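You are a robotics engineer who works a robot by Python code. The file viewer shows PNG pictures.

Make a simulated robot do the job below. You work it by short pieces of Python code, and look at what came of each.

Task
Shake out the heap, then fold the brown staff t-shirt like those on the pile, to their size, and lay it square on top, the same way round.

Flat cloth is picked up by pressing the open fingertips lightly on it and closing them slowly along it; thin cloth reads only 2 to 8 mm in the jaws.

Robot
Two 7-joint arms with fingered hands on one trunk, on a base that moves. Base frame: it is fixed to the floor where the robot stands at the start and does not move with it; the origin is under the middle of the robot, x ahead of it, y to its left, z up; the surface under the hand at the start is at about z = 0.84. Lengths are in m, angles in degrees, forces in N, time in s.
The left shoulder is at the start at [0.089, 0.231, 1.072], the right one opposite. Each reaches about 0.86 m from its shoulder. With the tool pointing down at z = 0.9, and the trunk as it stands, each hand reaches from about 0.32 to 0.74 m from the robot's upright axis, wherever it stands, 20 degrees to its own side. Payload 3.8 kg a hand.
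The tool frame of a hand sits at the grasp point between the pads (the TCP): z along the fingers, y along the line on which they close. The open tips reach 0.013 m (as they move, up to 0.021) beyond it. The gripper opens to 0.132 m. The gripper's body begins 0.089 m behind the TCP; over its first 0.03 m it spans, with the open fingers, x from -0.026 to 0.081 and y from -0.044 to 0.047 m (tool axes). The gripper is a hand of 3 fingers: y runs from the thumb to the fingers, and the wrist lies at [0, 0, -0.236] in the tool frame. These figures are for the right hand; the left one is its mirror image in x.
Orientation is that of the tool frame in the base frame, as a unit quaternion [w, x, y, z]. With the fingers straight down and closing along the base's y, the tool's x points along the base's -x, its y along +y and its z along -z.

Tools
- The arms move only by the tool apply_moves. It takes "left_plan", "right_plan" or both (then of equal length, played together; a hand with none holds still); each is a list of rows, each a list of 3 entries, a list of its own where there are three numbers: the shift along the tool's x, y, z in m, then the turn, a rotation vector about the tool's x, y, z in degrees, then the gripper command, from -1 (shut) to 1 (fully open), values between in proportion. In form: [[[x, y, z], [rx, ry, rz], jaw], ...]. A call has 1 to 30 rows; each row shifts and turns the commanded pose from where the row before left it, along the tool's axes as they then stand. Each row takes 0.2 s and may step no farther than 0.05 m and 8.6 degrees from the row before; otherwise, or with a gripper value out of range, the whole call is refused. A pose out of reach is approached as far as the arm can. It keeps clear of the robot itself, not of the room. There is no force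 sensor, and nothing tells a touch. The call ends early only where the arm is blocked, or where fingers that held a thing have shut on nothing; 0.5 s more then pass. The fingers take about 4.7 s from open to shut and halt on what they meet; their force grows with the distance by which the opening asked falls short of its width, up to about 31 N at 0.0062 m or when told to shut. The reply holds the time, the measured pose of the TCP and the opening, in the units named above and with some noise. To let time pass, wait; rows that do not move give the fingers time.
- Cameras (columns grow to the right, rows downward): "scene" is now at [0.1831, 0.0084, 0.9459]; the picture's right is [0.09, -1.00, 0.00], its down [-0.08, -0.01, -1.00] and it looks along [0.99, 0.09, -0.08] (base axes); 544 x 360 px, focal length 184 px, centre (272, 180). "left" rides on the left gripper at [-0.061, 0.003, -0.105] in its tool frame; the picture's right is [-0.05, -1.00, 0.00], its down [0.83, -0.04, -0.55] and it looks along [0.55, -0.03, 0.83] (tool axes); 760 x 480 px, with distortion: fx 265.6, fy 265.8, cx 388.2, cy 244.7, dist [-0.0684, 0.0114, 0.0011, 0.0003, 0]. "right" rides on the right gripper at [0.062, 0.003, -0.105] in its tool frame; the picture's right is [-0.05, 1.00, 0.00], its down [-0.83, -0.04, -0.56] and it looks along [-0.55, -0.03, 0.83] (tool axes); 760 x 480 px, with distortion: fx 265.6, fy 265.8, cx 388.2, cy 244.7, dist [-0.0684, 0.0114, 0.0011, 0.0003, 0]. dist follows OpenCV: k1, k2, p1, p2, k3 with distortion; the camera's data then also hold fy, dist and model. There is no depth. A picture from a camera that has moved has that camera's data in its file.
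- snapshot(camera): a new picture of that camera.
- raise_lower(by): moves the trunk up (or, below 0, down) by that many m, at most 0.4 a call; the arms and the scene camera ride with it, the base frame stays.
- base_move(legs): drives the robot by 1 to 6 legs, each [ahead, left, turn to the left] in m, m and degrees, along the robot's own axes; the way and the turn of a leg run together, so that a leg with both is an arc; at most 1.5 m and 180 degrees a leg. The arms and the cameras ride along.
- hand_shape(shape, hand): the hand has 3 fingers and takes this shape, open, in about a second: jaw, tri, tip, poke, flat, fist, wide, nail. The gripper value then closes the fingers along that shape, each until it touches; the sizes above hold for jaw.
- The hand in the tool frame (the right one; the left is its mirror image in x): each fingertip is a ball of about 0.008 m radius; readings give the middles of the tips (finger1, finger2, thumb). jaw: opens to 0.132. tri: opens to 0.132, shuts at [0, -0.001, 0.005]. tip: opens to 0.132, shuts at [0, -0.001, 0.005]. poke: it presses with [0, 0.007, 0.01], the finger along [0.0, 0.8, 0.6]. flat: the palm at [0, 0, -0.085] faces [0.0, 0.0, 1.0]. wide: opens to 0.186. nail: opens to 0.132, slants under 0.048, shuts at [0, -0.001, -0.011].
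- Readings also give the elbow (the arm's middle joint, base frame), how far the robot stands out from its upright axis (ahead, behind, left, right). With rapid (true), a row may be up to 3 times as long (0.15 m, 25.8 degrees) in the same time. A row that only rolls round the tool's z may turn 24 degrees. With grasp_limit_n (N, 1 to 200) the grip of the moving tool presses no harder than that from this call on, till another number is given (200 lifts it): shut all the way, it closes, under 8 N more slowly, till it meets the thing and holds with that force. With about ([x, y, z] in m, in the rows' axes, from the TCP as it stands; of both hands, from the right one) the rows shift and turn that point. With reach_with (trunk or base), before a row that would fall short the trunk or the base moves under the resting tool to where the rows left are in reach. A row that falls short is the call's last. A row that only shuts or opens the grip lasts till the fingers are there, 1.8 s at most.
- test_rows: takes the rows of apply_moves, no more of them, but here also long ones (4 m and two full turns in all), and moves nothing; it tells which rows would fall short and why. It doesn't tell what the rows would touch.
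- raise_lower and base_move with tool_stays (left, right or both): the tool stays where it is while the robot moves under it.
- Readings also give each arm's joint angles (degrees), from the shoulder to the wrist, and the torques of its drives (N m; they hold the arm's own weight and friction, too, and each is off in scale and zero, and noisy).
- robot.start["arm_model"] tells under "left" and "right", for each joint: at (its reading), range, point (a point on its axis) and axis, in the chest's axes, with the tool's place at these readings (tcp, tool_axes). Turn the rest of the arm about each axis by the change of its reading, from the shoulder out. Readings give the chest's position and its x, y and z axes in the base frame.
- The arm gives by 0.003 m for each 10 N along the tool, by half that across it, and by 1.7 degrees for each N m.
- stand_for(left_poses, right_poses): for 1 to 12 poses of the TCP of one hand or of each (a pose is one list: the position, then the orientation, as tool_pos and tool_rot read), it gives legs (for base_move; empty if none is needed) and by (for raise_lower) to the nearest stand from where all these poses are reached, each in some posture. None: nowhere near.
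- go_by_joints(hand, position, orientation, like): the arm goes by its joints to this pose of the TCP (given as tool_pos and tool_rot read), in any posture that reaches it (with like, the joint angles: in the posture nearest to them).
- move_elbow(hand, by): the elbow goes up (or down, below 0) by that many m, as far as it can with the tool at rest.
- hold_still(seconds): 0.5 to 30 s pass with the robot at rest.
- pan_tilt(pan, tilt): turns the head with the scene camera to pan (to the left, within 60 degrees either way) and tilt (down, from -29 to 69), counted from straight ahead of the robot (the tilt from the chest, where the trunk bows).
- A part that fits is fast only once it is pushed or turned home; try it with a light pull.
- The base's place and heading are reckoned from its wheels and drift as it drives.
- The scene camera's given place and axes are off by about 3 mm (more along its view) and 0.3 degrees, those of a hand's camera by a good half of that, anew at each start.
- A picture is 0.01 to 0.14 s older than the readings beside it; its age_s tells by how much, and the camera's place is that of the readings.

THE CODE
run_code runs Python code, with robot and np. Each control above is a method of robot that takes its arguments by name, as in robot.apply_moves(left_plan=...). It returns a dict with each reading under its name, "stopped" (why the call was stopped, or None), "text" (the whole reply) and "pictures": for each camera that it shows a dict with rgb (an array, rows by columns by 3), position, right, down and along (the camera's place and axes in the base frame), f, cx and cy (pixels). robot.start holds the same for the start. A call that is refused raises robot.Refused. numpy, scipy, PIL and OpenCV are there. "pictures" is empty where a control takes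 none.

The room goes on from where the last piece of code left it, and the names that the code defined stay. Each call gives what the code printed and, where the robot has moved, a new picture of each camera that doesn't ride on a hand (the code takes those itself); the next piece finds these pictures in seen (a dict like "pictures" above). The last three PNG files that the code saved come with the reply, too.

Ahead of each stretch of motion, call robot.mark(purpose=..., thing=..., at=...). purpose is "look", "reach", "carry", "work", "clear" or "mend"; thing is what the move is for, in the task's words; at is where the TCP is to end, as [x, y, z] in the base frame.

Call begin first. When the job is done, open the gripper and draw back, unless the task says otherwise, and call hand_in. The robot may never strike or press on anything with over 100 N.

Request:
begin()

```text
The code runs in /workdir/runs/start0.
t: 0.0
left_tool_pos: [0.5186, 0.2833, 1.0887]
left_tool_rot: [-0.004, -0.001, 1.0, 0.003]
left_width: 0.1318
left_shape: jaw
left_fingertips: [[-0.0119, 0.0748, 0.0054], [0.0123, 0.0742, 0.0049], [0.0001, -0.0747, 0.0046]]
left_joint angles: [156.3, 76.8, -103.7, 83.3, -59.8, 103.7, -53.1]
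left_joint torques: [12.9, -2.01, 5.72, -2.64, -0.04, -0.02, -0.08]
left_elbow: [0.2759, 0.433, 1.242]
right_tool_pos: [0.3644, -0.0825, 1.0414]
right_tool_rot: [0.003, 0.0, 1.0, 0.003]
right_width: 0.1318
right_shape: jaw
right_fingertips: [[0.0116, 0.0742, 0.0055], [-0.0128, 0.0744, 0.0046], [0.0008, -0.0751, 0.0038]]
right_joint angles: [142.8, 63.4, -71.2, 117.2, 124.7, -97.0, -0.7]
right_joint torques: [12.6, 2.41, 5.01, -3.55, 0.05, 0.07, -0.03]
right_elbow: [0.336, -0.3771, 1.223]
trunk travel left (down, up): [-0.354, 0.128]
robot x, y, heading: [0.0019, -0.0023, -0.2]
stands out: [0.61, 0.28, 0.51, 0.44]
chest position: [0.0461, 0.0001, 1.0527]
chest axes: [[0.8766, 0.0, -0.4812], [0.0, 1.0, 0.0], [0.4812, 0.0, 0.8766]]
head pan, tilt: [5.3, 4.4]
at 0 s; pictures: scene
```

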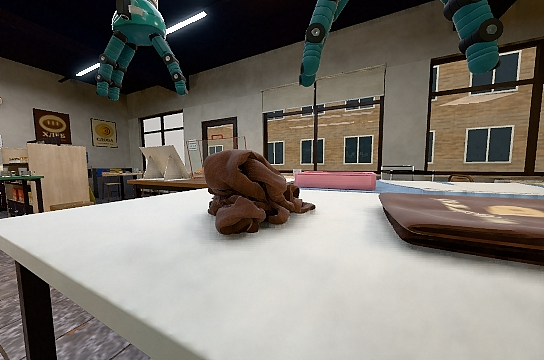

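```python
import numpy as np, cv2, json
from PIL import Image
print(robot.start.keys())
print(robot.start['arm_model'])
def save(p,name,scale=1):
    im=Image.fromarray(p['rgb'])
    if scale!=1: im=im.resize((int(im.width*scale),int(im.height*scale)),Image.LANCZOS)
    im.save(name)
P={}
for c in ['left','right','scene']:
    r=robot.snapshot(camera=c)
    p=r['pictures'][c]; P[c]=p
    print(c,{k:v for k,v in p.items() if k!='rgb'})
    save(p,c+'0.png',2)
print(r['text'])
```

```text
dict_keys(['stopped', 'text', 't', 'left_tool_pos', 'left_tool_rot', 'left_width', 'left_shape', 'left_fingertips', 'left_joint angles', 'left_joint torques', 'left_elbow', 'right_tool_pos', 'right_tool_rot', 'right_width', 'right_shape', 'right_fingertips', 'right_joint angles', 'right_joint torques', 'right_elbow', 'trunk travel left (down, up)', 'robot x, y, heading', 'stands out', 'chest position', 'chest axes', 'head pan, tilt', 'pictures', 'arm_model'])
{'left': {'at': [156.34, 76.82, -103.7, 83.32, -59.81, 103.68, -53.13], 'range': [[-66.0, 170.0], [-23.0, 147.0], [-147.0, 147.0], [2.0, 144.0], [-164.0, 164.0], [-115.0, 115.0], [-172.0, 172.0]], 'point': [[0.02, 0.1739, 0.0], [0.0282, 0.2314, 0.0373], [0.0478, 0.2978, 0.1048], [0.11, 0.4332, 0.2769], [0.1686, 0.4001, 0.3504], [0.2846, 0.282, 0.4668], [0.3108, 0.2823, 0.4185]], 'axis': [[0.0, -0.9553, -0.2955], [-0.9159, -0.1186, 0.3834], [-0.2029, -0.6874, -0.6974], [0.8079, 0.2849, -0.5159], [-0.5732, 0.5836, -0.5752], [0.5248, 0.8005, 0.2893], [-0.4759, -0.0058, 0.8795]], 'slides': [False, False, False, False, False, False, False], 'tcp': [0.3971, 0.2834, 0.259], 'tool_axes': [[-0.8795, -0.0009, -0.4759], [-0.0036, 1.0, 0.0047], [0.4759, 0.0058, -0.8795]]}, 'right': {'at': [142.79, 63.36, -71.2, 117.21, 124.66, -96.99, -0.66], 'range':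 [[-66.0, 170.0], [-23.0, 147.0], [-147.0, 147.0], [2.0, 144.0], [-164.0, 164.0], [-115.0, 115.0], [-172.0, 172.0]], 'point': [[0.02, -0.1739, 0.0], [0.0323, -0.2321, 0.035], [0.0728, -0.283, 0.1066], [0.172, -0.3768, 0.2887], [0.1801, -0.2847, 0.3263], [0.1695, -0.084, 0.35], [0.1962, -0.0837, 0.3019]], 'axis': [[0.0, -0.9553, 0.2955], [0.7964, -0.1787, -0.5778], [0.4188, -0.5263, 0.74], [-0.8945, -0.0988, 0.436], [-0.0524, 0.9917, 0.1171], [0.8739, -0.0112, 0.486], [0.4861, 0.0062, -0.8739]], 'slides': [False, False, False, False, False, False, False], 'tcp': [0.2844, -0.0826, 0.1434], 'tool_axes': [[-0.8739, -0.0004, -0.4861], [-0.0033, 1.0, 0.0052], [0.4861, 0.0062, -0.8739]]}}
left {'position': array([0.5814, 0.2869, 1.1937]), 'right': array([ 0.0529, -0.9986, -0.0062]), 'down': array([-0.8277, -0.0473,  0.5593]), 'along': array([-0.5588, -0.0246, -0.829 ]), 'f': 265.6, 'cx': 388.2, 'cy': 244.7, 'fy': 265.8, 'dist': array([-0.0684,  0.0114,  0.0011,  0.0003,  0.    ]), 'model': 'radial', 'age_s': 0.033}
right {'position': array([ 0.3035, -0.0796,  1.1452]), 'right': array([0.0516, 0.9987, 0.0064]), 'down': array([ 0.8272, -0.0463,  0.5601]), 'along': array([ 0.5596, -0.0236, -0.8284]), 'f': 265.6, 'cx': 388.2, 'cy': 244.7, 'fy': 265.8, 'dist': array([-0.0684,  0.0114,  0.0011,  0.0003,  0.    ]), 'model': 'radial', 'age_s': 0.027}
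scene {'position': array([0.1831, 0.0084, 0.9459]), 'right': array([ 0.0918, -0.9958,  0.    ]), 'down': array([-0.0758, -0.007 , -0.9971]), 'along': array([ 0.9929,  0.0915, -0.0761]), 'f': 184.1, 'cx': 272.0, 'cy': 180.0, 'age_s': 0.044}
taken
at 0 s; pictures: left0.png, right0.png, scene0.png
```

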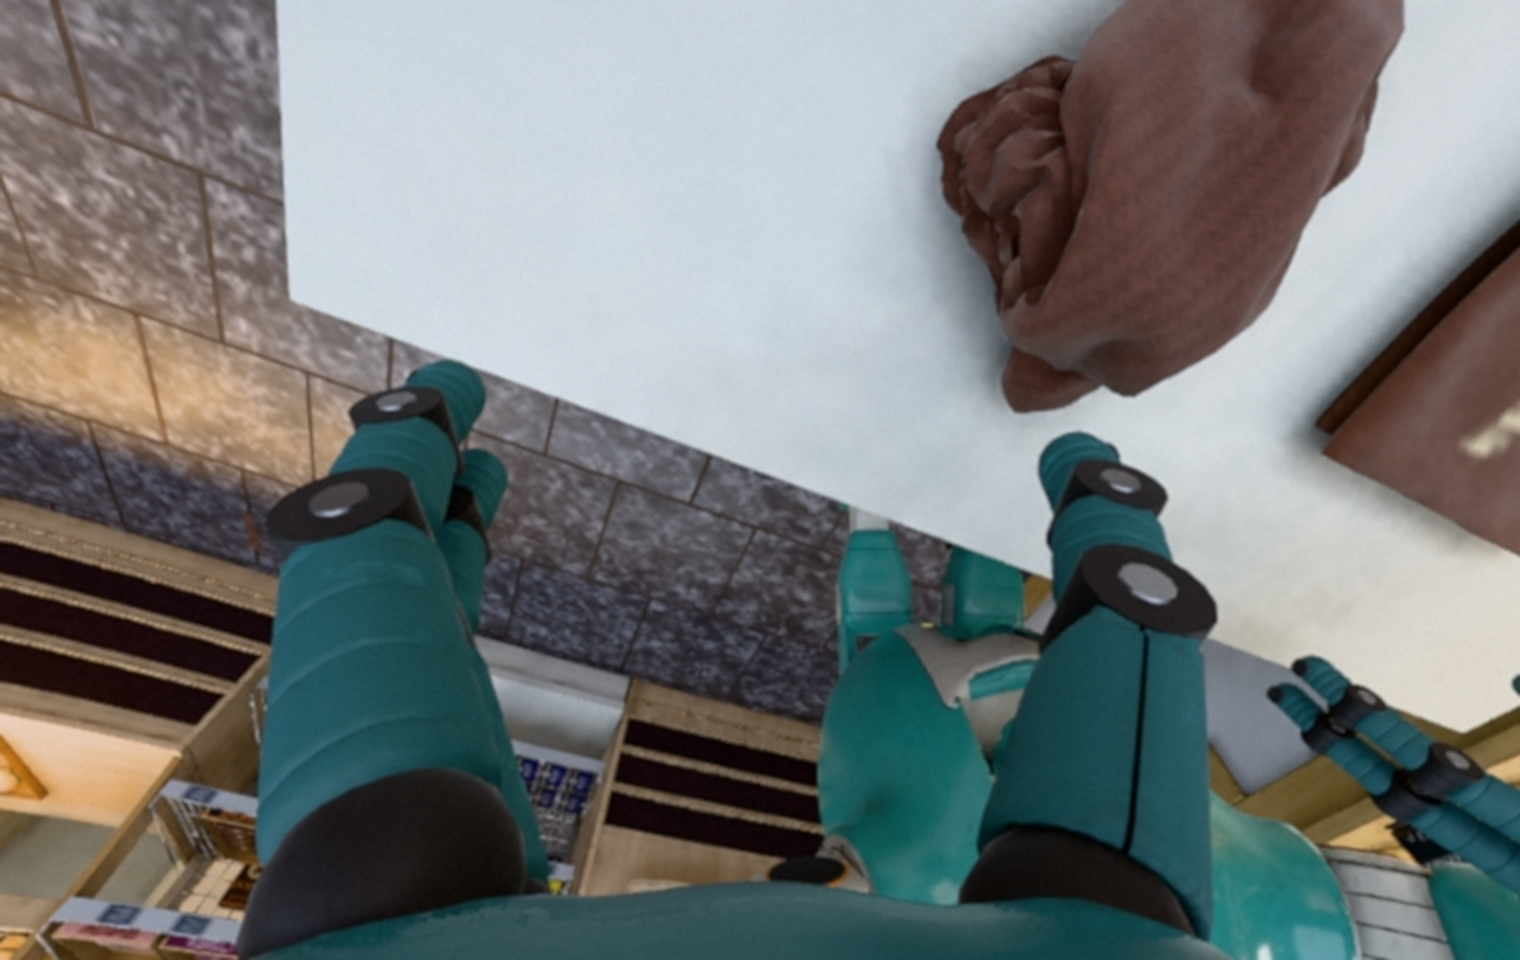

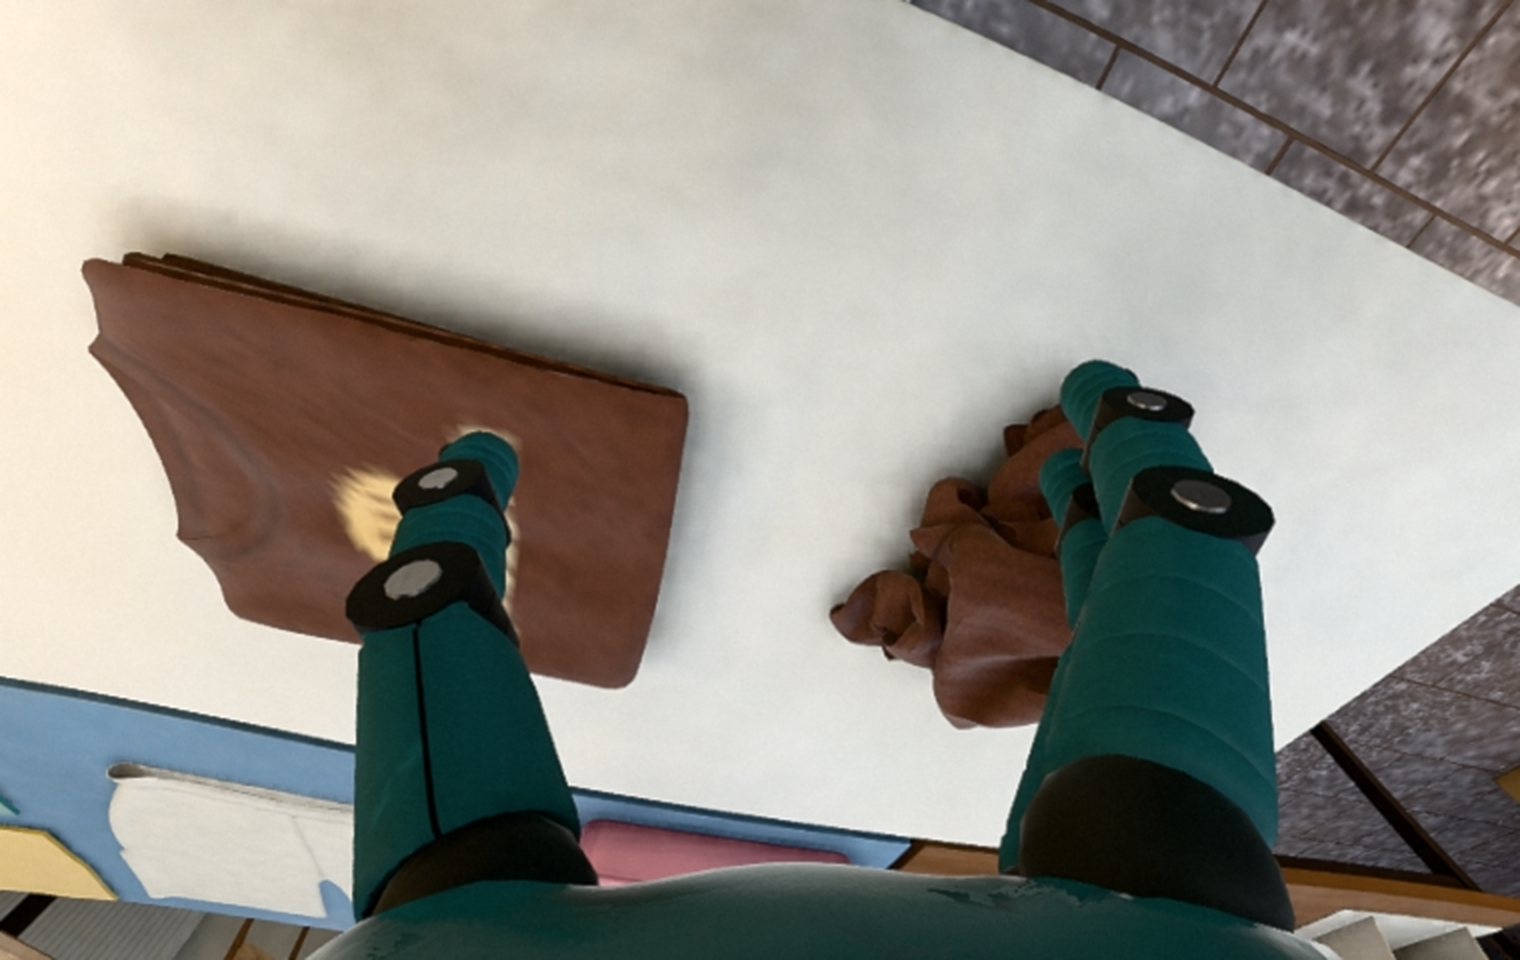

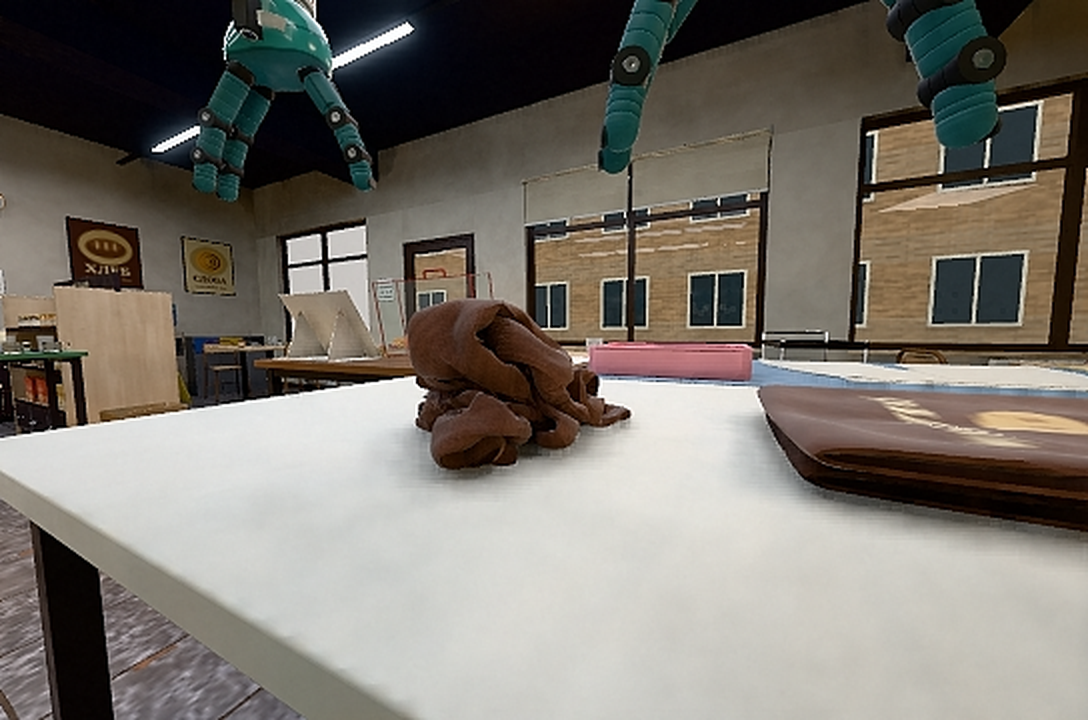

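```python
from scipy.spatial.transform import Rotation as Rot
def Kd(p):
    K=np.array([[p['f'],0,p['cx']],[0,p.get('fy',p['f']),p['cy']],[0,0,1.]])
    d=np.array(p.get('dist',np.zeros(5)),float)
    return K,d
def Rc(p): return np.array([p['right'],p['down'],p['along']],float)
def ray(p,u,v):
    K,d=Kd(p)
    x=cv2.undistortPointsIter(np.array([[[u,v]]],float),K,d,None,None,(3,100,1e-9))[0,0]
    r=Rc(p).T@np.array([x[0],x[1],1.]); return r/np.linalg.norm(r)
def onz(p,u,v,z):
    r=ray(p,u,v); o=np.array(p['position']); return o+r*(z-o[2])/r[2]
def proj(p,X):
    X=np.atleast_2d(np.array(X,float)); K,d=Kd(p)
    c=(X-np.array(p['position']))@Rc(p).T
    z=np.where(c[:,2]>1e-4,c[:,2],np.nan)
    x=c[:,0]/z;y=c[:,1]/z;r2=x*x+y*y
    k=1+d[0]*r2+d[1]*r2*r2
    xd=x*k+2*d[2]*x*y+d[3]*(r2+2*x*x); yd=y*k+d[2]*(r2+2*y*y)+2*d[3]*x*y
    uv=np.stack([K[0,0]*xd+K[0,2],K[1,1]*yd+K[1,2]],1)
    uv[r2>5]=np.nan
    return uv
def tri(obs):
    A=np.zeros((3,3));b=np.zeros(3)
    for p,u,v in obs:
        r=ray(p,u,v);M=np.eye(3)-np.outer(r,r);A+=M;b+=M@np.array(p['position'])
    X=np.linalg.solve(A,b)
    return X,[float(np.linalg.norm(np.cross(X-np.array(p['position']),ray(p,u,v)))) for p,u,v in obs]
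def ortho(p,z=0.84,xr=(0,1.2),yr=(-0.8,0.8),res=0.0015,grid=0.1):
    xs=np.arange(xr[1],xr[0],-res); ys=np.arange(yr[1],yr[0],-res)
    Y,X=np.meshgrid(ys,xs)
    uv=proj(p,np.stack([X.ravel(),Y.ravel(),np.full(X.size,z)],1)); uv=np.nan_to_num(uv,nan=-10).astype(np.float32)
    im=cv2.remap(p['rgb'],uv[:,0].reshape(X.shape),uv[:,1].reshape(X.shape),cv2.INTER_CUBIC)
    im=np.ascontiguousarray(im)
    if grid:
        ov=im.copy()
        for x in np.arange(np.ceil(xr[0]/grid)*grid,xr[1],grid):
            r=int(round((xr[1]-x)/res)); cv2.line(ov,(0,r),(im.shape[1],r),(0,0,255),1); cv2.putText(im,'%.2f'%x,(2,r-2),0,0.4,(255,0,0),1); cv2.putText(ov,'%.2f'%x,(2,r-2),0,0.4,(255,0,0),1)
        for y in np.arange(np.ceil(yr[0]/grid)*grid,yr[1],grid):
            c=int(round((yr[1]-y)/res)); cv2.line(ov,(c,0),(c,im.shape[0]),(0,0,255),1); cv2.putText(im,'%.2f'%y,(c+2,12),0,0.4,(255,0,0),1); cv2.putText(ov,'%.2f'%y,(c+2,12),0,0.4,(255,0,0),1)
        im=cv2.addWeighted(im,0.7,ov,0.3,0)
    return im
for c in ['left','right','scene']:
    Image.fromarray(ortho(P[c],xr=(-0.2,1.3),yr=(-1,0.9))).save('o_'+c+'.png')
print(onz(P['left'],289/2,298/2,0.84), onz(P['left'],277/2,0,0.84), onz(P['left'],1040/2,575/2,0.84), onz(P['left'],1462/2,733/2,0.84))
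```

```text
[0.48215793 0.61795841 0.84      ] [0.64024454 0.55682865 0.84      ] [0.26262113 0.03057434 0.84      ] [ 0.00904842 -0.64876155  0.84      ]
at 0 s; pictures: o_left.png, o_right.png, o_scene.png
```

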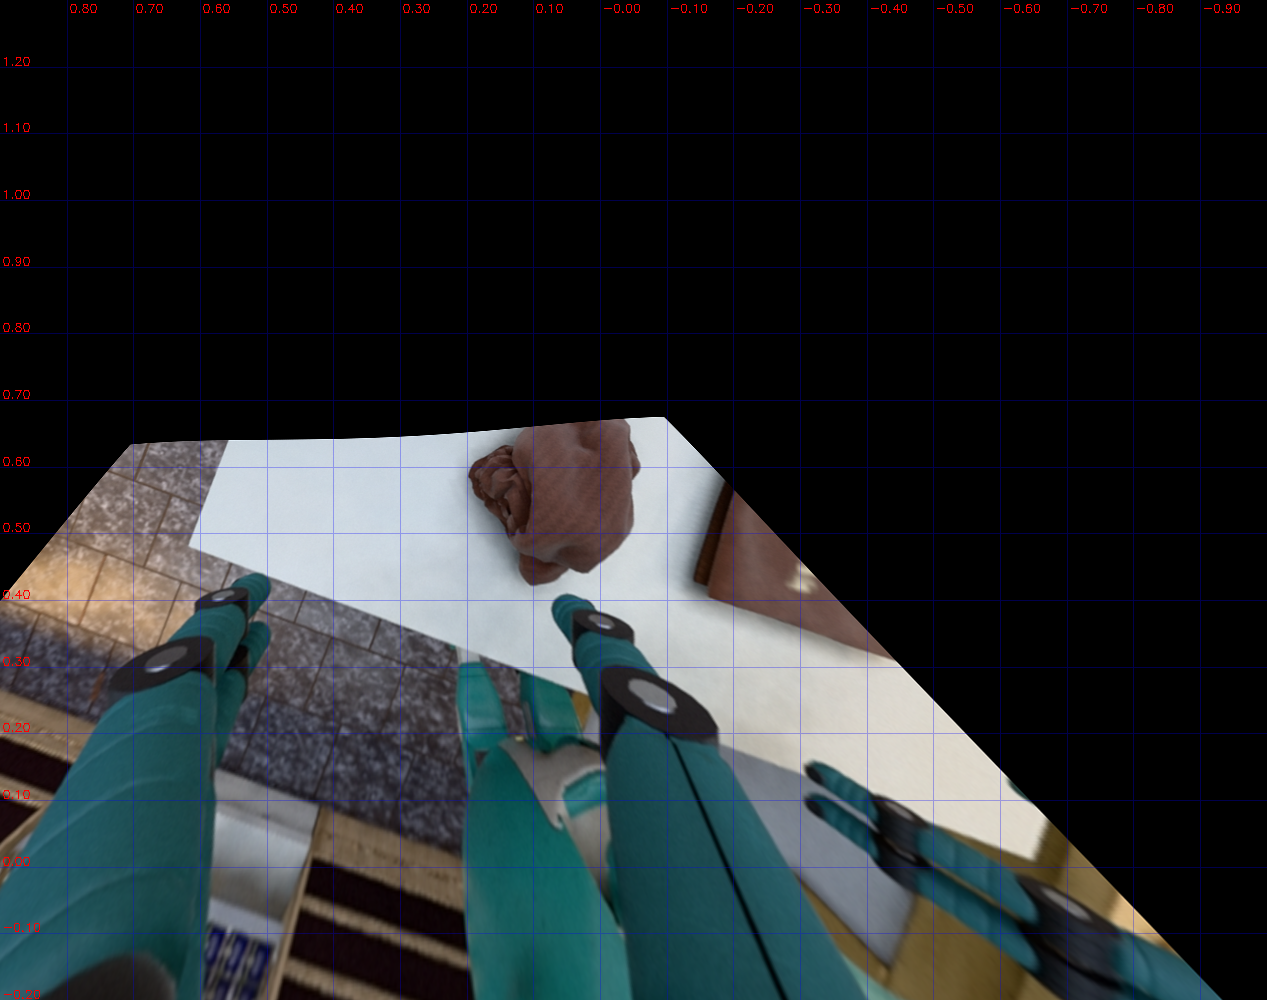

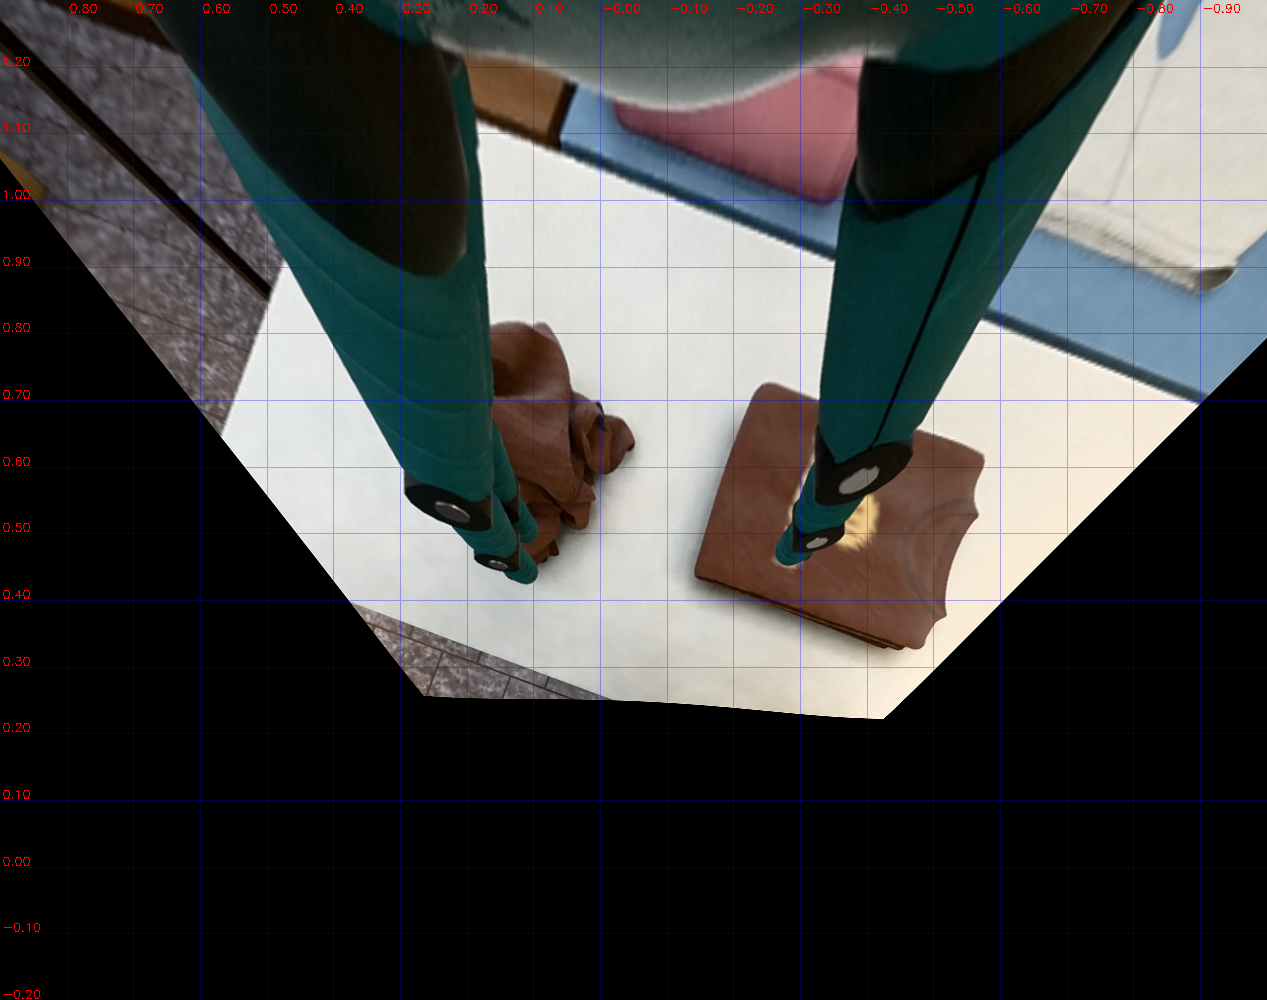

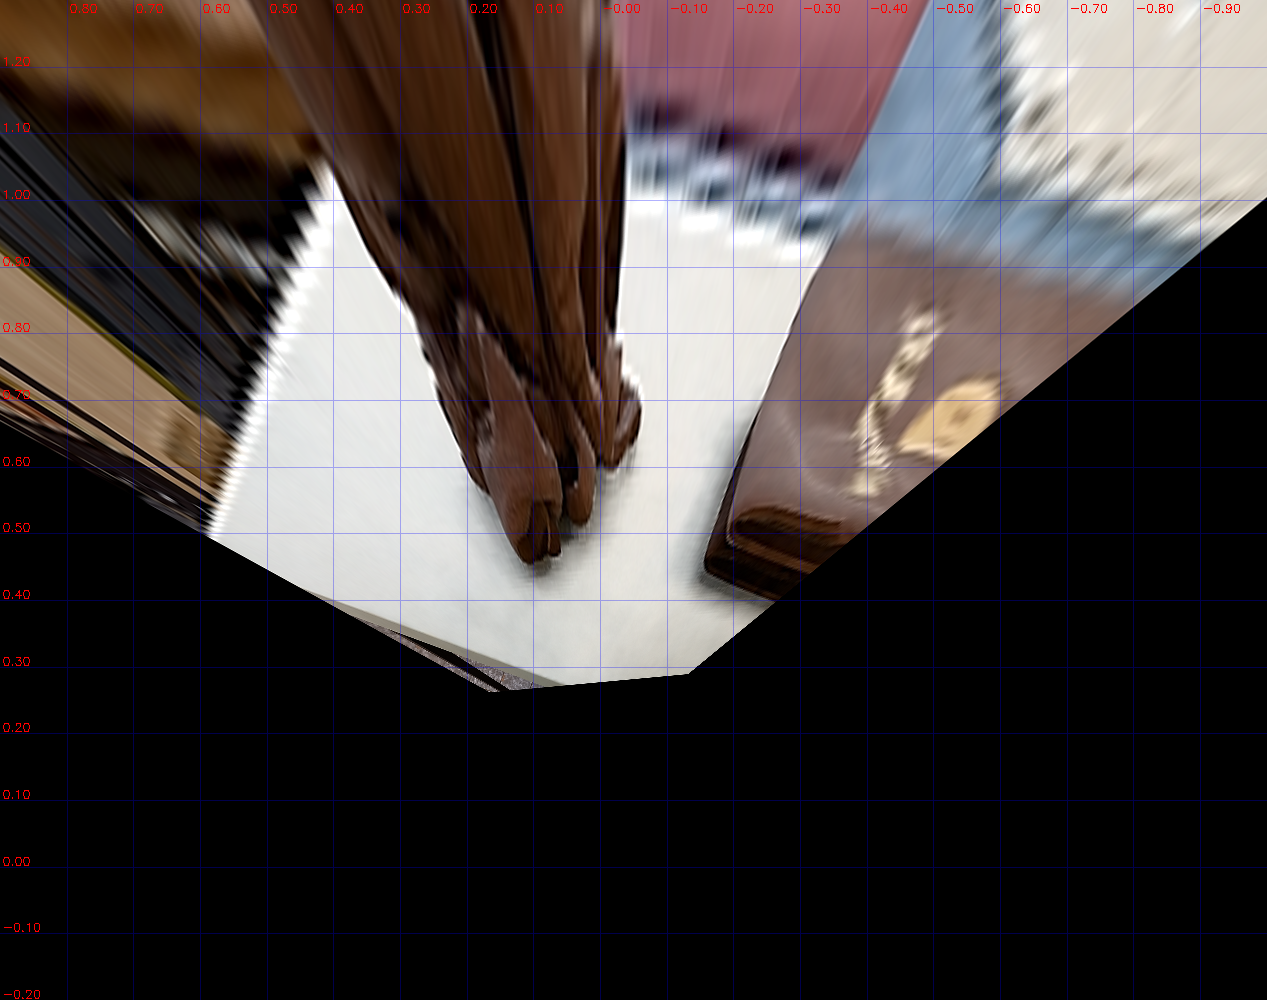

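```python
import time
def crop(p,box,name,s=4,gamma=0.7,ticks=20):
    a=p['rgb'][box[1]:box[3],box[0]:box[2]]
    a=(255*(a/255.)**gamma).astype(np.uint8)
    a=cv2.resize(a,None,fx=s,fy=s,interpolation=cv2.INTER_CUBIC)
    if ticks:
        for u in range((box[0]//ticks+1)*ticks,box[2],ticks):
            c=int((u-box[0]+0.5)*s); cv2.line(a,(c,0),(c,8),(255,0,0),1); cv2.putText(a,str(u),(c-12,20),0,0.4,(255,0,0),1)
        for v in range((box[1]//ticks+1)*ticks,box[3],ticks):
            c=int((v-box[1]+0.5)*s); cv2.line(a,(0,c),(8,c),(255,0,0),1); cv2.putText(a,str(v),(10,c+4),0,0.4,(255,0,0),1)
    Image.fromarray(a).save(name)
crop(P['right'],(20,100,370,360),'a.png',4)
crop(P['scene'],(190,130,544,280),'b.png',4)
crop(P['left'],(440,0,760,300),'c.png',4)
print(tri([(P['right'],344,199),(P['left'],661.5,226.5)]))
```

```text
(array([ 0.4213852 , -0.13118808,  0.86981078]), [0.003960552990215225, 0.003960552990215165])
at 0 s; pictures: a.png, b.png, c.png
```

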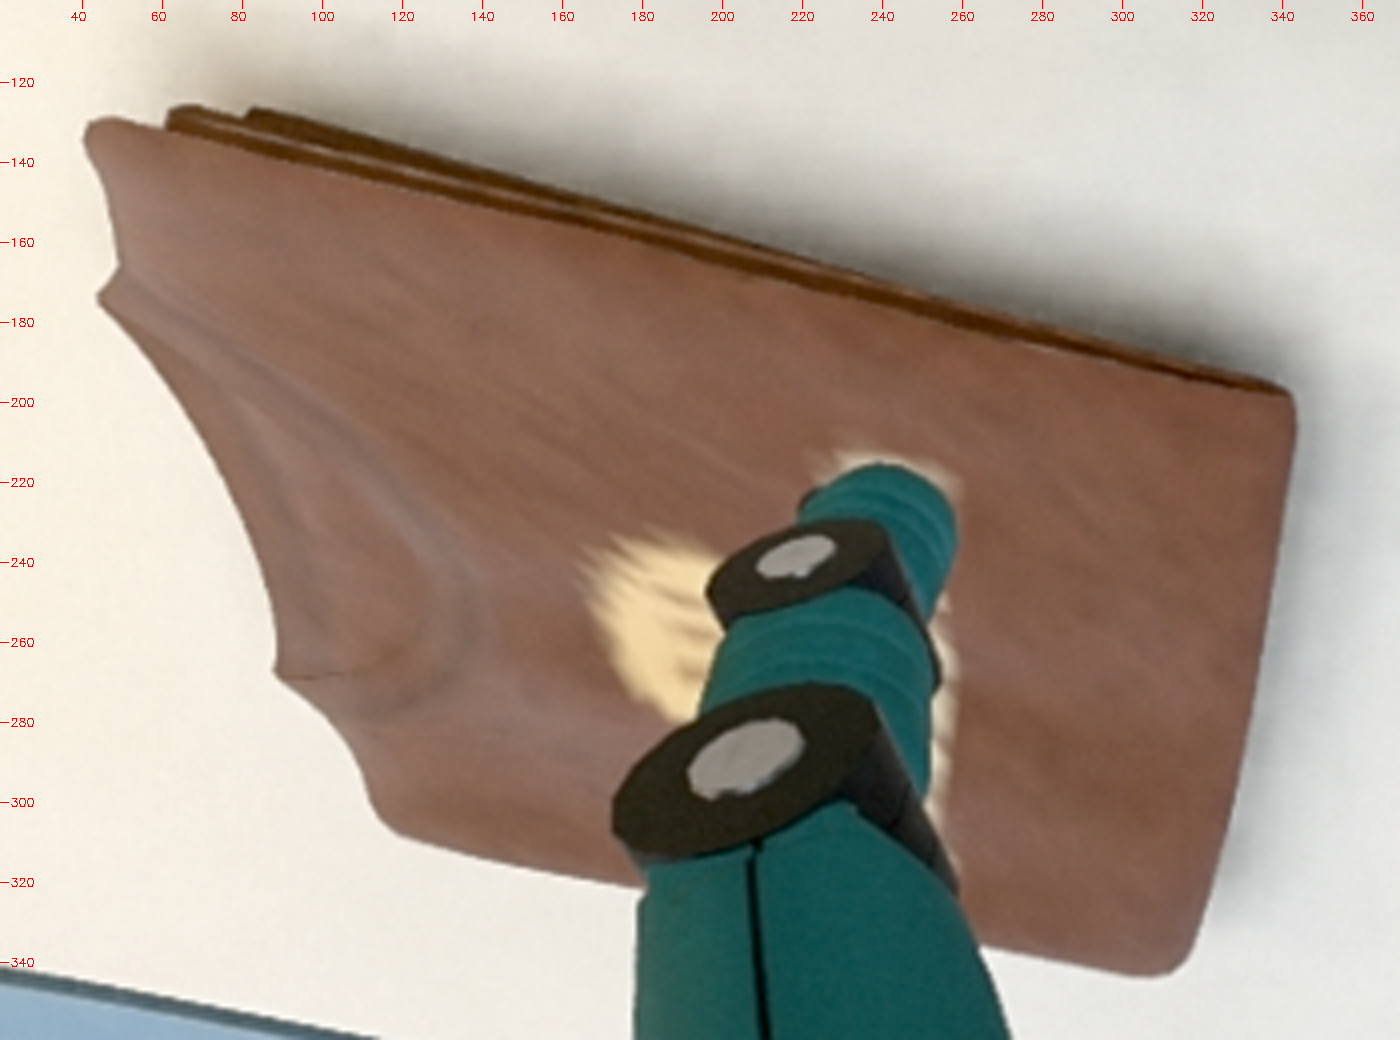

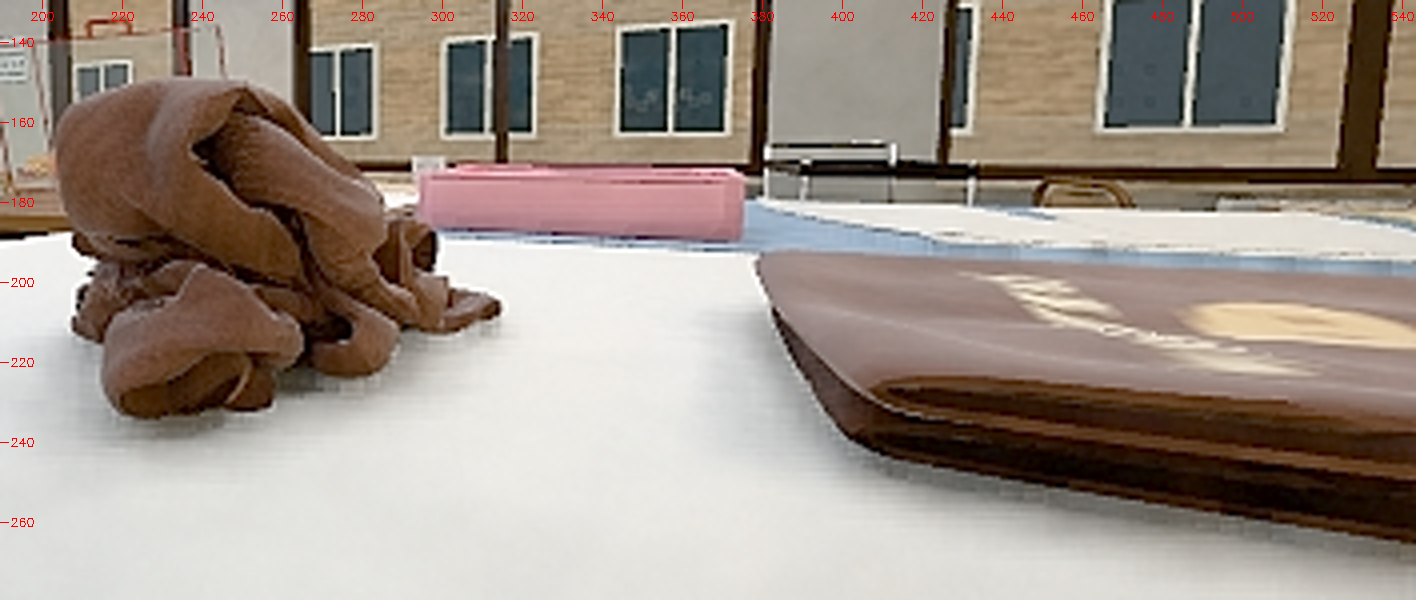

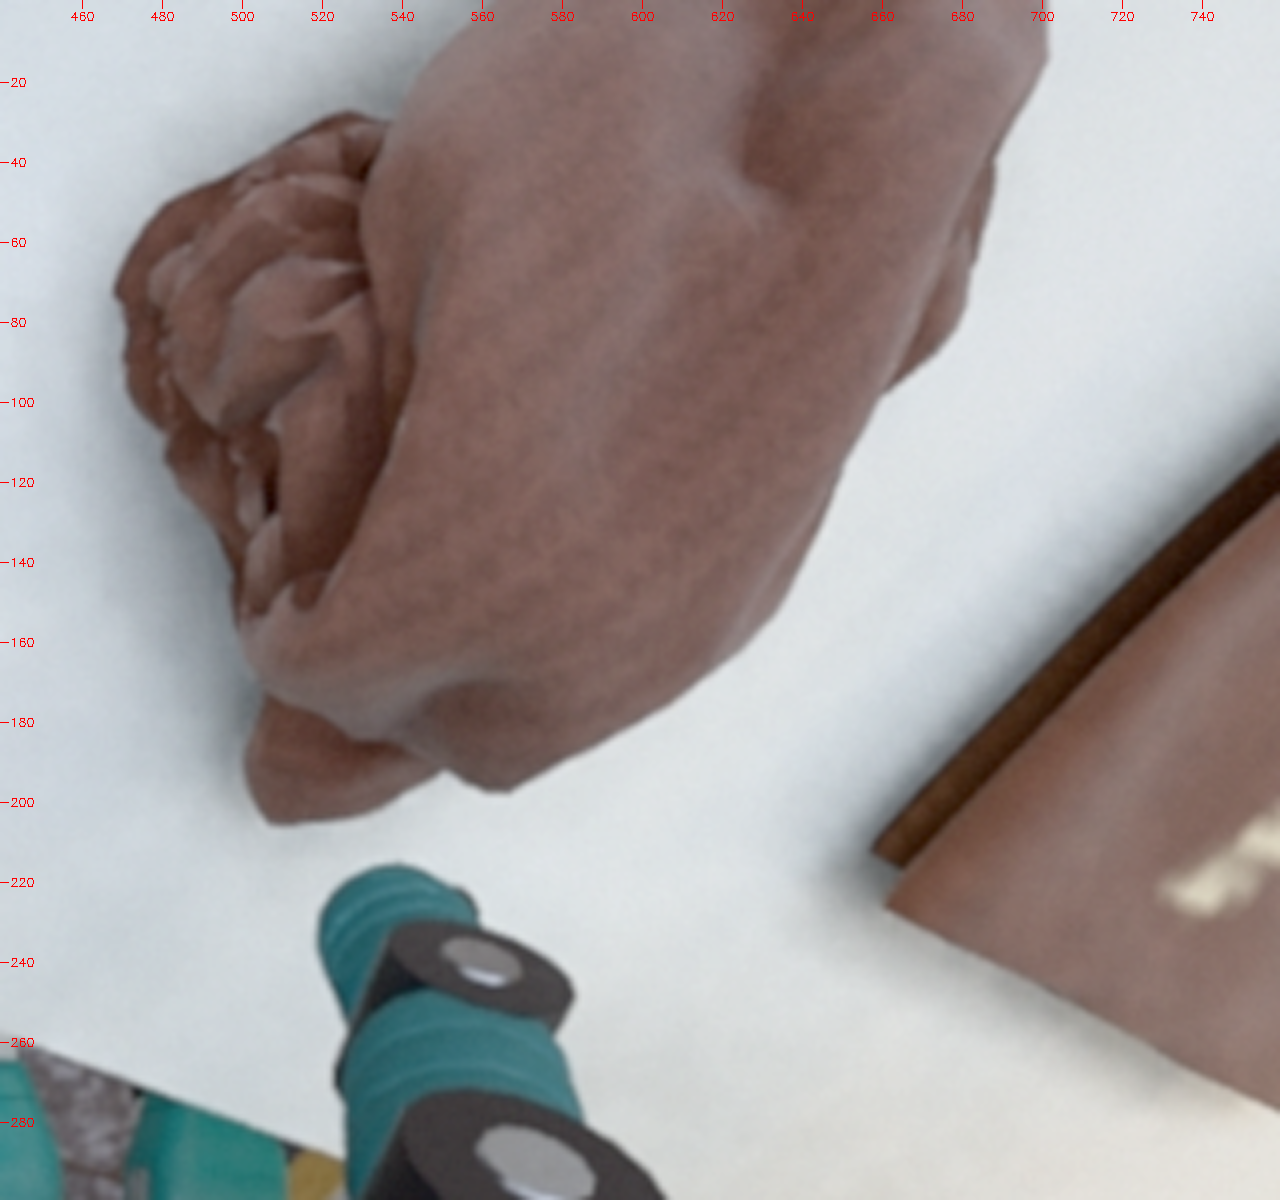

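```python
print('far-left top',tri([(P['right'],313,341),(P['scene'],379,194)]))
print('logo',tri([(P['right'],232,213),(P['scene'],512,222),(P['left'],732,224)]))
print('near-left low',tri([(P['scene'],404,240),(P['left'],658,212)]))
# table edges
def edgefit(pts):
    pts=np.array(pts)[:,:2]; c=pts.mean(0); u,s,vt=np.linalg.svd(pts-c); d=vt[0]; return c,d,np.degrees(np.arctan2(d[1],d[0]))%180
print(edgefit([onz(P['left'],u/2,v/2,.84) for u,v in [(289,298),(555,397),(840,501),(1030,572),(1462,733)]]))
print(edgefit([onz(P['right'],u/2,v/2,.84) for u,v in [(912,2),(1270,174),(1518,307)]]))
print(edgefit([onz(P['right'],u/2,v/2,.84) for u,v in [(2,685),(352,752),(590,797),(905,840)]]))
TH=np.radians(-20.5)
RT=Rot.from_euler('z',TH).as_matrix()
def T2B(p): return RT@np.array(p,float)
def B2T(p): return RT.T@np.array(p,float)
for nm,(u,v) in dict(nl=(344,198),fl=(316,343),fr=(113,307),nr=(41,129),c1=(44,174),c2=(88,267),cm=(80,222),cf=(135,255)).items():
    print(nm,[B2T(onz(P['right'],u,v,z)).round(3) for z in (0.87,0.88)])
for nm,(c,u,v) in dict(FL=('left',289,298),FR=('left',1462,733),L=('left',277,0),L2=('right',1310,730),B1=('right',905,840),B2=('right',2,685),F=('right',912,2),F2=('right',1518,307)).items():
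    print(nm,B2T(onz(P[c],u/2,v/2,.84)).round(3))
import inspect
print([m for m in dir(robot) if not m.startswith('_')])
```

```text
far-left top (array([ 0.67147554, -0.22107455,  0.87450167]), [0.00047185848335440074, 0.0004718584833542988])
logo (array([ 0.42906447, -0.26025125,  0.87172149]), [0.006664442167920003, 0.006522208183609854, 0.012500507749575613])
near-left low (array([ 0.43090787, -0.13892641,  0.84704782]), [0.00362700475657348, 0.003627004756573396])
(array([0.30133901, 0.13532581]), array([-0.34955238, -0.93691682]), np.float64(69.54006066734888))
(array([0.32462127, 0.18073086]), array([0.35235114, 0.93586787]), np.float64(69.36881088401321))
(array([ 0.89132113, -0.44340617]), array([0.3600256 , 0.93294242]), np.float64(68.89823161628587))
nl [array([0.444, 0.023, 0.87 ]), array([0.439, 0.023, 0.88 ])]
fl [array([0.717, 0.033, 0.87 ]), array([0.702, 0.033, 0.88 ])]
fr [array([ 0.734, -0.296,  0.87 ]), array([ 0.719, -0.284,  0.88 ])]
nr [array([ 0.457, -0.298,  0.87 ]), array([ 0.452, -0.286,  0.88 ])]
c1 [array([ 0.512, -0.315,  0.87 ]), array([ 0.505, -0.303,  0.88 ])]
c2 [array([ 0.653, -0.309,  0.87 ]), array([ 0.64 , -0.297,  0.88 ])]
cm [array([ 0.571, -0.294,  0.87 ]), array([ 0.562, -0.283,  0.88 ])]
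cf [array([ 0.607, -0.233,  0.87 ]), array([ 0.596, -0.224,  0.88 ])]
FL [0.235 0.748 0.84 ]
FR [ 0.236 -0.605  0.84 ]
L [0.405 0.746 0.84 ]
L2 [0.64  0.768 0.84 ]
B1 [0.993 0.428 0.84 ]
B2 [ 0.983 -0.605  0.84 ]
F [0.241 0.074 0.84 ]
F2 [0.242 0.492 0.84 ]
['Refused', 'start']
at 0 s; pictures: none, as the robot has not moved
```

```python
robot.mark(purpose="look",thing="heap and table edge",at=[0.52,0.28,1.21])
r=robot.raise_lower(by=0.125); print(r['text'])
r=robot.pan_tilt(pan=5,tilt=40); print(r['text'])
def snap(cs=('left','right','scene')):
    global S
    out={}
    for c in cs:
        S=robot.snapshot(camera=c); out[c]=S['pictures'][c]
    return out
P0=P
P=snap(); P1=P
for c in P: save(P[c],c+'.png',2 if c=='scene' else 1.5)
print({k:v for k,v in P['scene'].items() if k!='rgb'})
```

```text
t: 2.1
left_tool_pos: [0.5212, 0.2833, 1.2102]
left_tool_rot: [-0.005, -0.001, 1.0, 0.002]
left_width: 0.1318
left_shape: jaw
left_fingertips: [[-0.0119, 0.0748, 0.0054], [0.0123, 0.0742, 0.0049], [0.0001, -0.0747, 0.0046]]
left_joint angles: [111.1, 61.6, -69.9, 65.5, -76.4, 113.4, -57.9]
left_joint torques: [16.46, 3.39, 5.53, -0.7, 0.03, 0.07, -0.02]
left_elbow: [0.2759, 0.4021, 1.325]
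right_tool_pos: [0.366, -0.0821, 1.1642]
right_tool_rot: [0.001, 0.0, 1.0, 0.003]
right_width: 0.1318
right_shape: jaw
right_fingertips: [[0.0116, 0.0742, 0.0055], [-0.0128, 0.0744, 0.0046], [0.0008, -0.0751, 0.0038]]
right_joint angles: [103.9, 49.7, -52.4, 106.1, 111.5, -109.6, -4.7]
right_joint torques: [15.58, 5.89, 5.76, -1.47, 0.14, -0.05, -0.04]
right_elbow: [0.3149, -0.357, 1.2892]
trunk travel left (down, up): [-0.479, 0.003]
robot x, y, heading: [0.002, -0.0023, -0.2]
stands out: [0.61, 0.28, 0.47, 0.42]
chest position: [-0.0136, 0.0003, 1.1812]
chest axes: [[0.9904, 0.0, -0.1381], [0.0, 1.0, -0.0002], [0.1381, 0.0002, 0.9904]]
head pan, tilt: [5.3, 4.4]
t: 3.5
left_tool_pos: [0.5191, 0.2835, 1.2132]
left_tool_rot: [-0.002, -0.001, 1.0, 0.002]
left_width: 0.1318
left_shape: jaw
left_fingertips: [[-0.0119, 0.0748, 0.0054], [0.0123, 0.0742, 0.0049], [0.0001, -0.0747, 0.0046]]
left_joint angles: [111.4, 61.7, -69.9, 65.7, -76.4, 113.4, -57.8]
left_joint torques: [16.89, 3.21, 5.21, -1.27, -0.1, 0.0, -0.07]
left_elbow: [0.2751, 0.402, 1.3261]
right_tool_pos: [0.3642, -0.0826, 1.1665]
right_tool_rot: [0.003, 0.0, 1.0, 0.003]
right_width: 0.1318
right_shape: jaw
right_fingertips: [[0.0116, 0.0742, 0.0055], [-0.0128, 0.0744, 0.0046], [0.0008, -0.0751, 0.0038]]
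right_joint angles: [104.2, 49.9, -52.4, 106.3, 111.6, -109.6, -4.6]
right_joint torques: [15.26, 5.63, 5.7, -1.82, 0.1, 0.05, 0.02]
right_elbow: [0.3141, -0.357, 1.2901]
trunk travel left (down, up): [-0.479, 0.003]
robot x, y, heading: [0.0019, -0.0023, -0.2]
stands out: [0.61, 0.28, 0.47, 0.42]
chest position: [-0.0149, -0.0001, 1.1814]
chest axes: [[0.9906, 0.0, -0.1366], [0.0, 1.0, 0.0], [0.1366, 0.0, 0.9906]]
head pan, tilt: [4.9, 39.9]
{'position': array([0.193 , 0.0073, 1.049 ]), 'right': array([ 0.0858, -0.9963,  0.    ]), 'down': array([-0.6394, -0.0551, -0.7669]), 'along': array([ 0.7641,  0.0658, -0.6418]), 'f': 184.1, 'cx': 272.0, 'cy': 180.0, 'age_s': 0.034}
at 4 s; pictures: scene, left.png, right.png, scene.png
```

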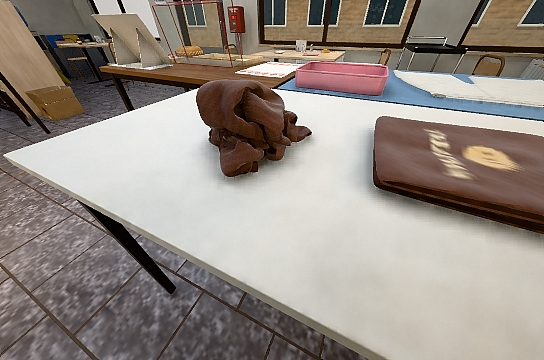

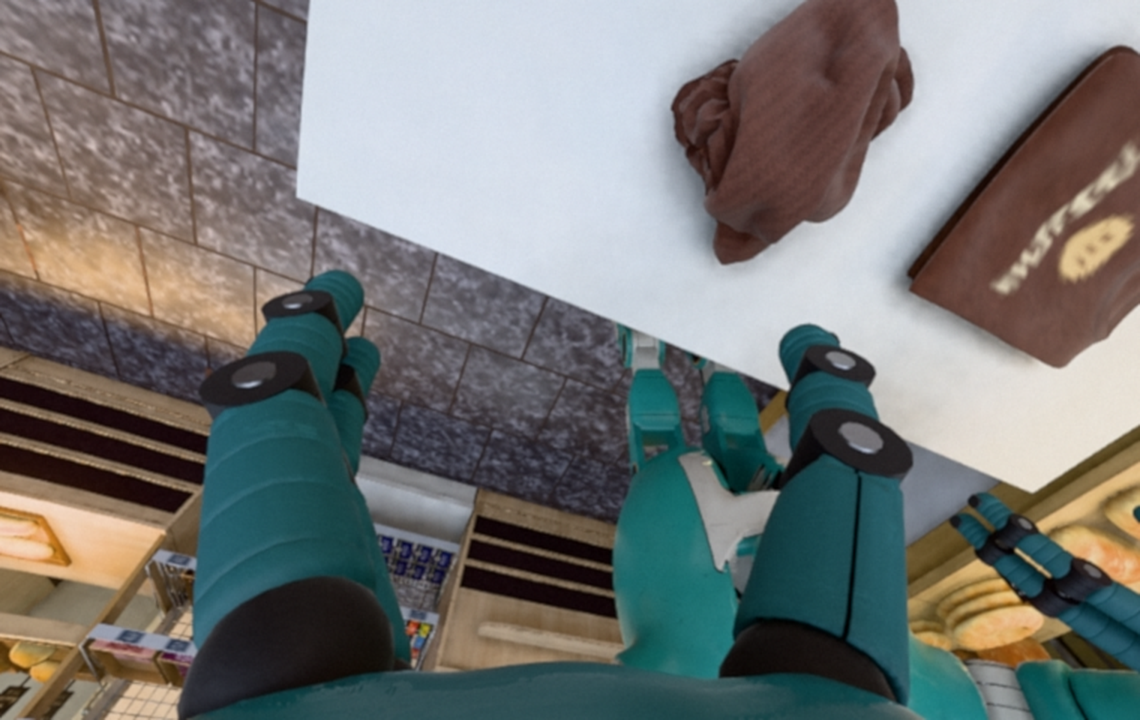

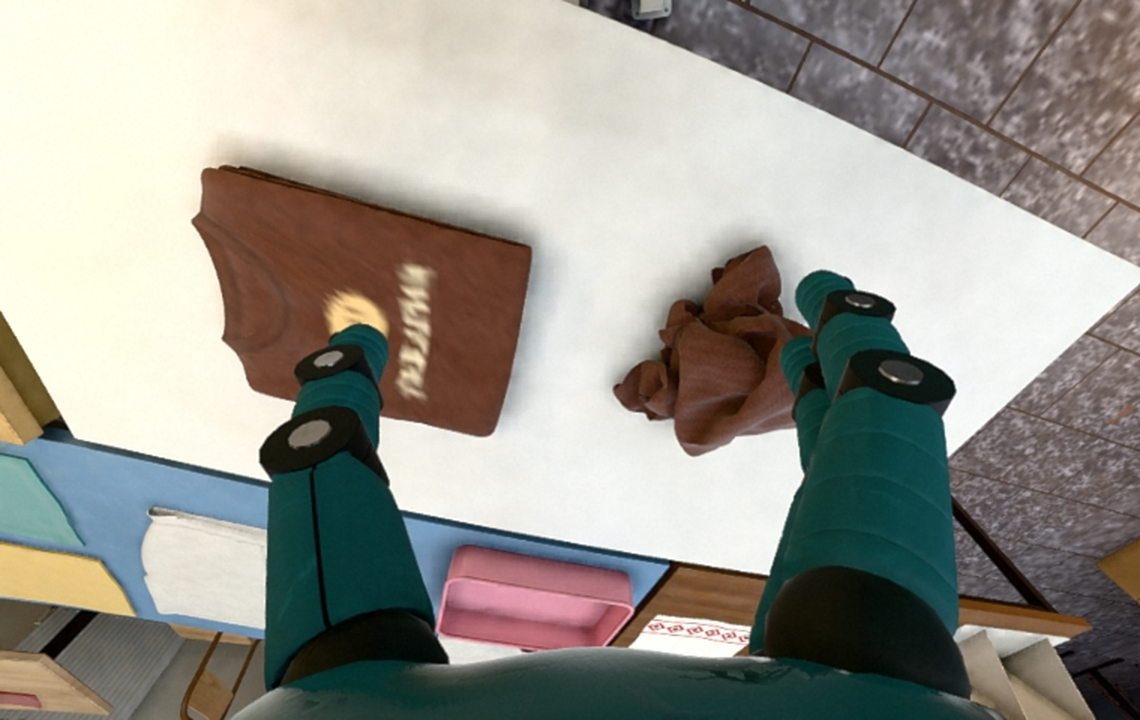

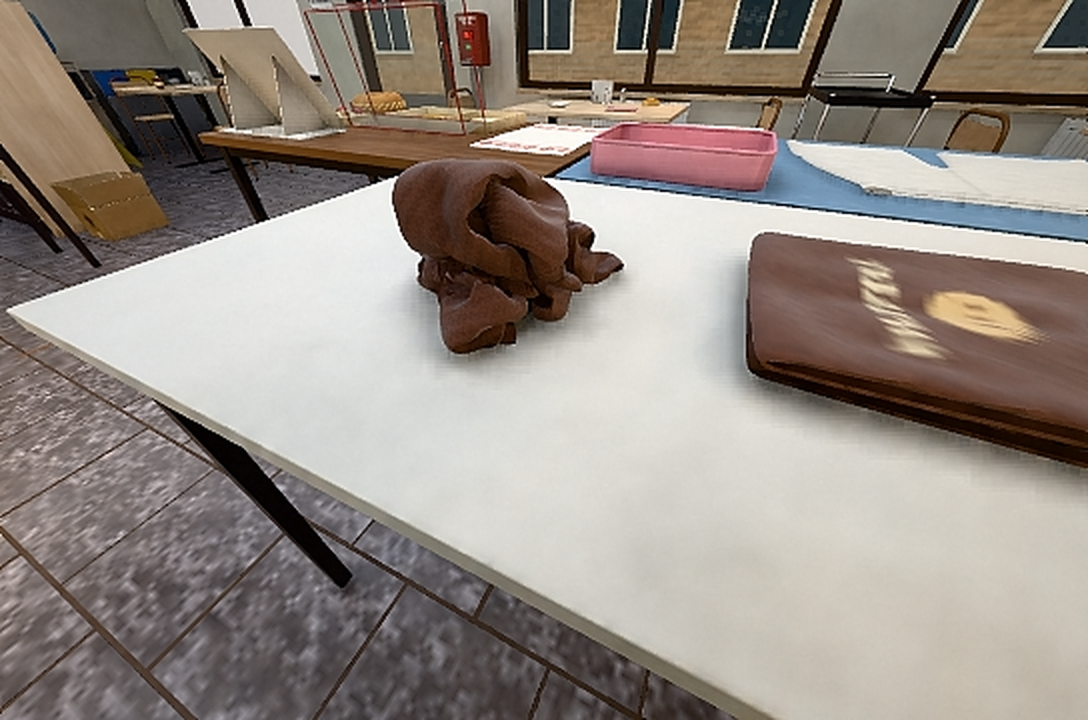

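```python
crop(P1['right'],(110,90,380,310),'a.png',5)
robot.mark(purpose="reach",thing="heap",at=[0.55,0.08,1.15])
r=robot.base_move(legs=[[0.062,0.356,-20.3]]); print(r['text'])
P=snap(); P2=P
for c in ['right','scene']: save(P[c],c+'.png',2 if c=='scene' else 1.5)
```

```text
t: 7.2
left_tool_pos: [0.7093, 0.4325, 1.2137]
left_tool_rot: [-0.002, 0.172, 0.985, 0.002]
left_width: 0.1318
left_shape: jaw
left_fingertips: [[-0.0119, 0.0748, 0.0054], [0.0123, 0.0742, 0.0049], [0.0001, -0.0747, 0.0046]]
left_joint angles: [111.4, 61.7, -69.9, 65.7, -76.4, 113.4, -57.8]
left_joint torques: [16.52, 2.62, 4.93, -0.97, -0.07, -0.03, -0.06]
left_elbow: [0.52, 0.627, 1.327]
right_tool_pos: [0.4395, 0.1412, 1.1665]
right_tool_rot: [0.004, 0.173, 0.985, 0.002]
right_width: 0.1318
right_shape: jaw
right_fingertips: [[0.0116, 0.0742, 0.0055], [-0.0128, 0.0744, 0.0046], [0.0008, -0.0751, 0.0038]]
right_joint angles: [104.2, 49.8, -52.4, 106.3, 111.6, -109.6, -4.6]
right_joint torques: [14.78, 5.74, 5.59, -1.71, 0.09, 0.08, 0.02]
right_elbow: [0.2991, -0.1001, 1.2911]
trunk travel left (down, up): [-0.479, 0.003]
robot x, y, heading: [0.1282, 0.3404, -20.0]
stands out: [0.61, 0.28, 0.47, 0.42]
chest position: [0.111, 0.3477, 1.1811]
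chest axes: [[0.9315, -0.3369, -0.1368], [0.3401, 0.9404, -0.0003], [0.1287, -0.0462, 0.9906]]
head pan, tilt: [4.9, 39.9]
at 7 s; pictures: scene, a.png, right.png, scene.png
```

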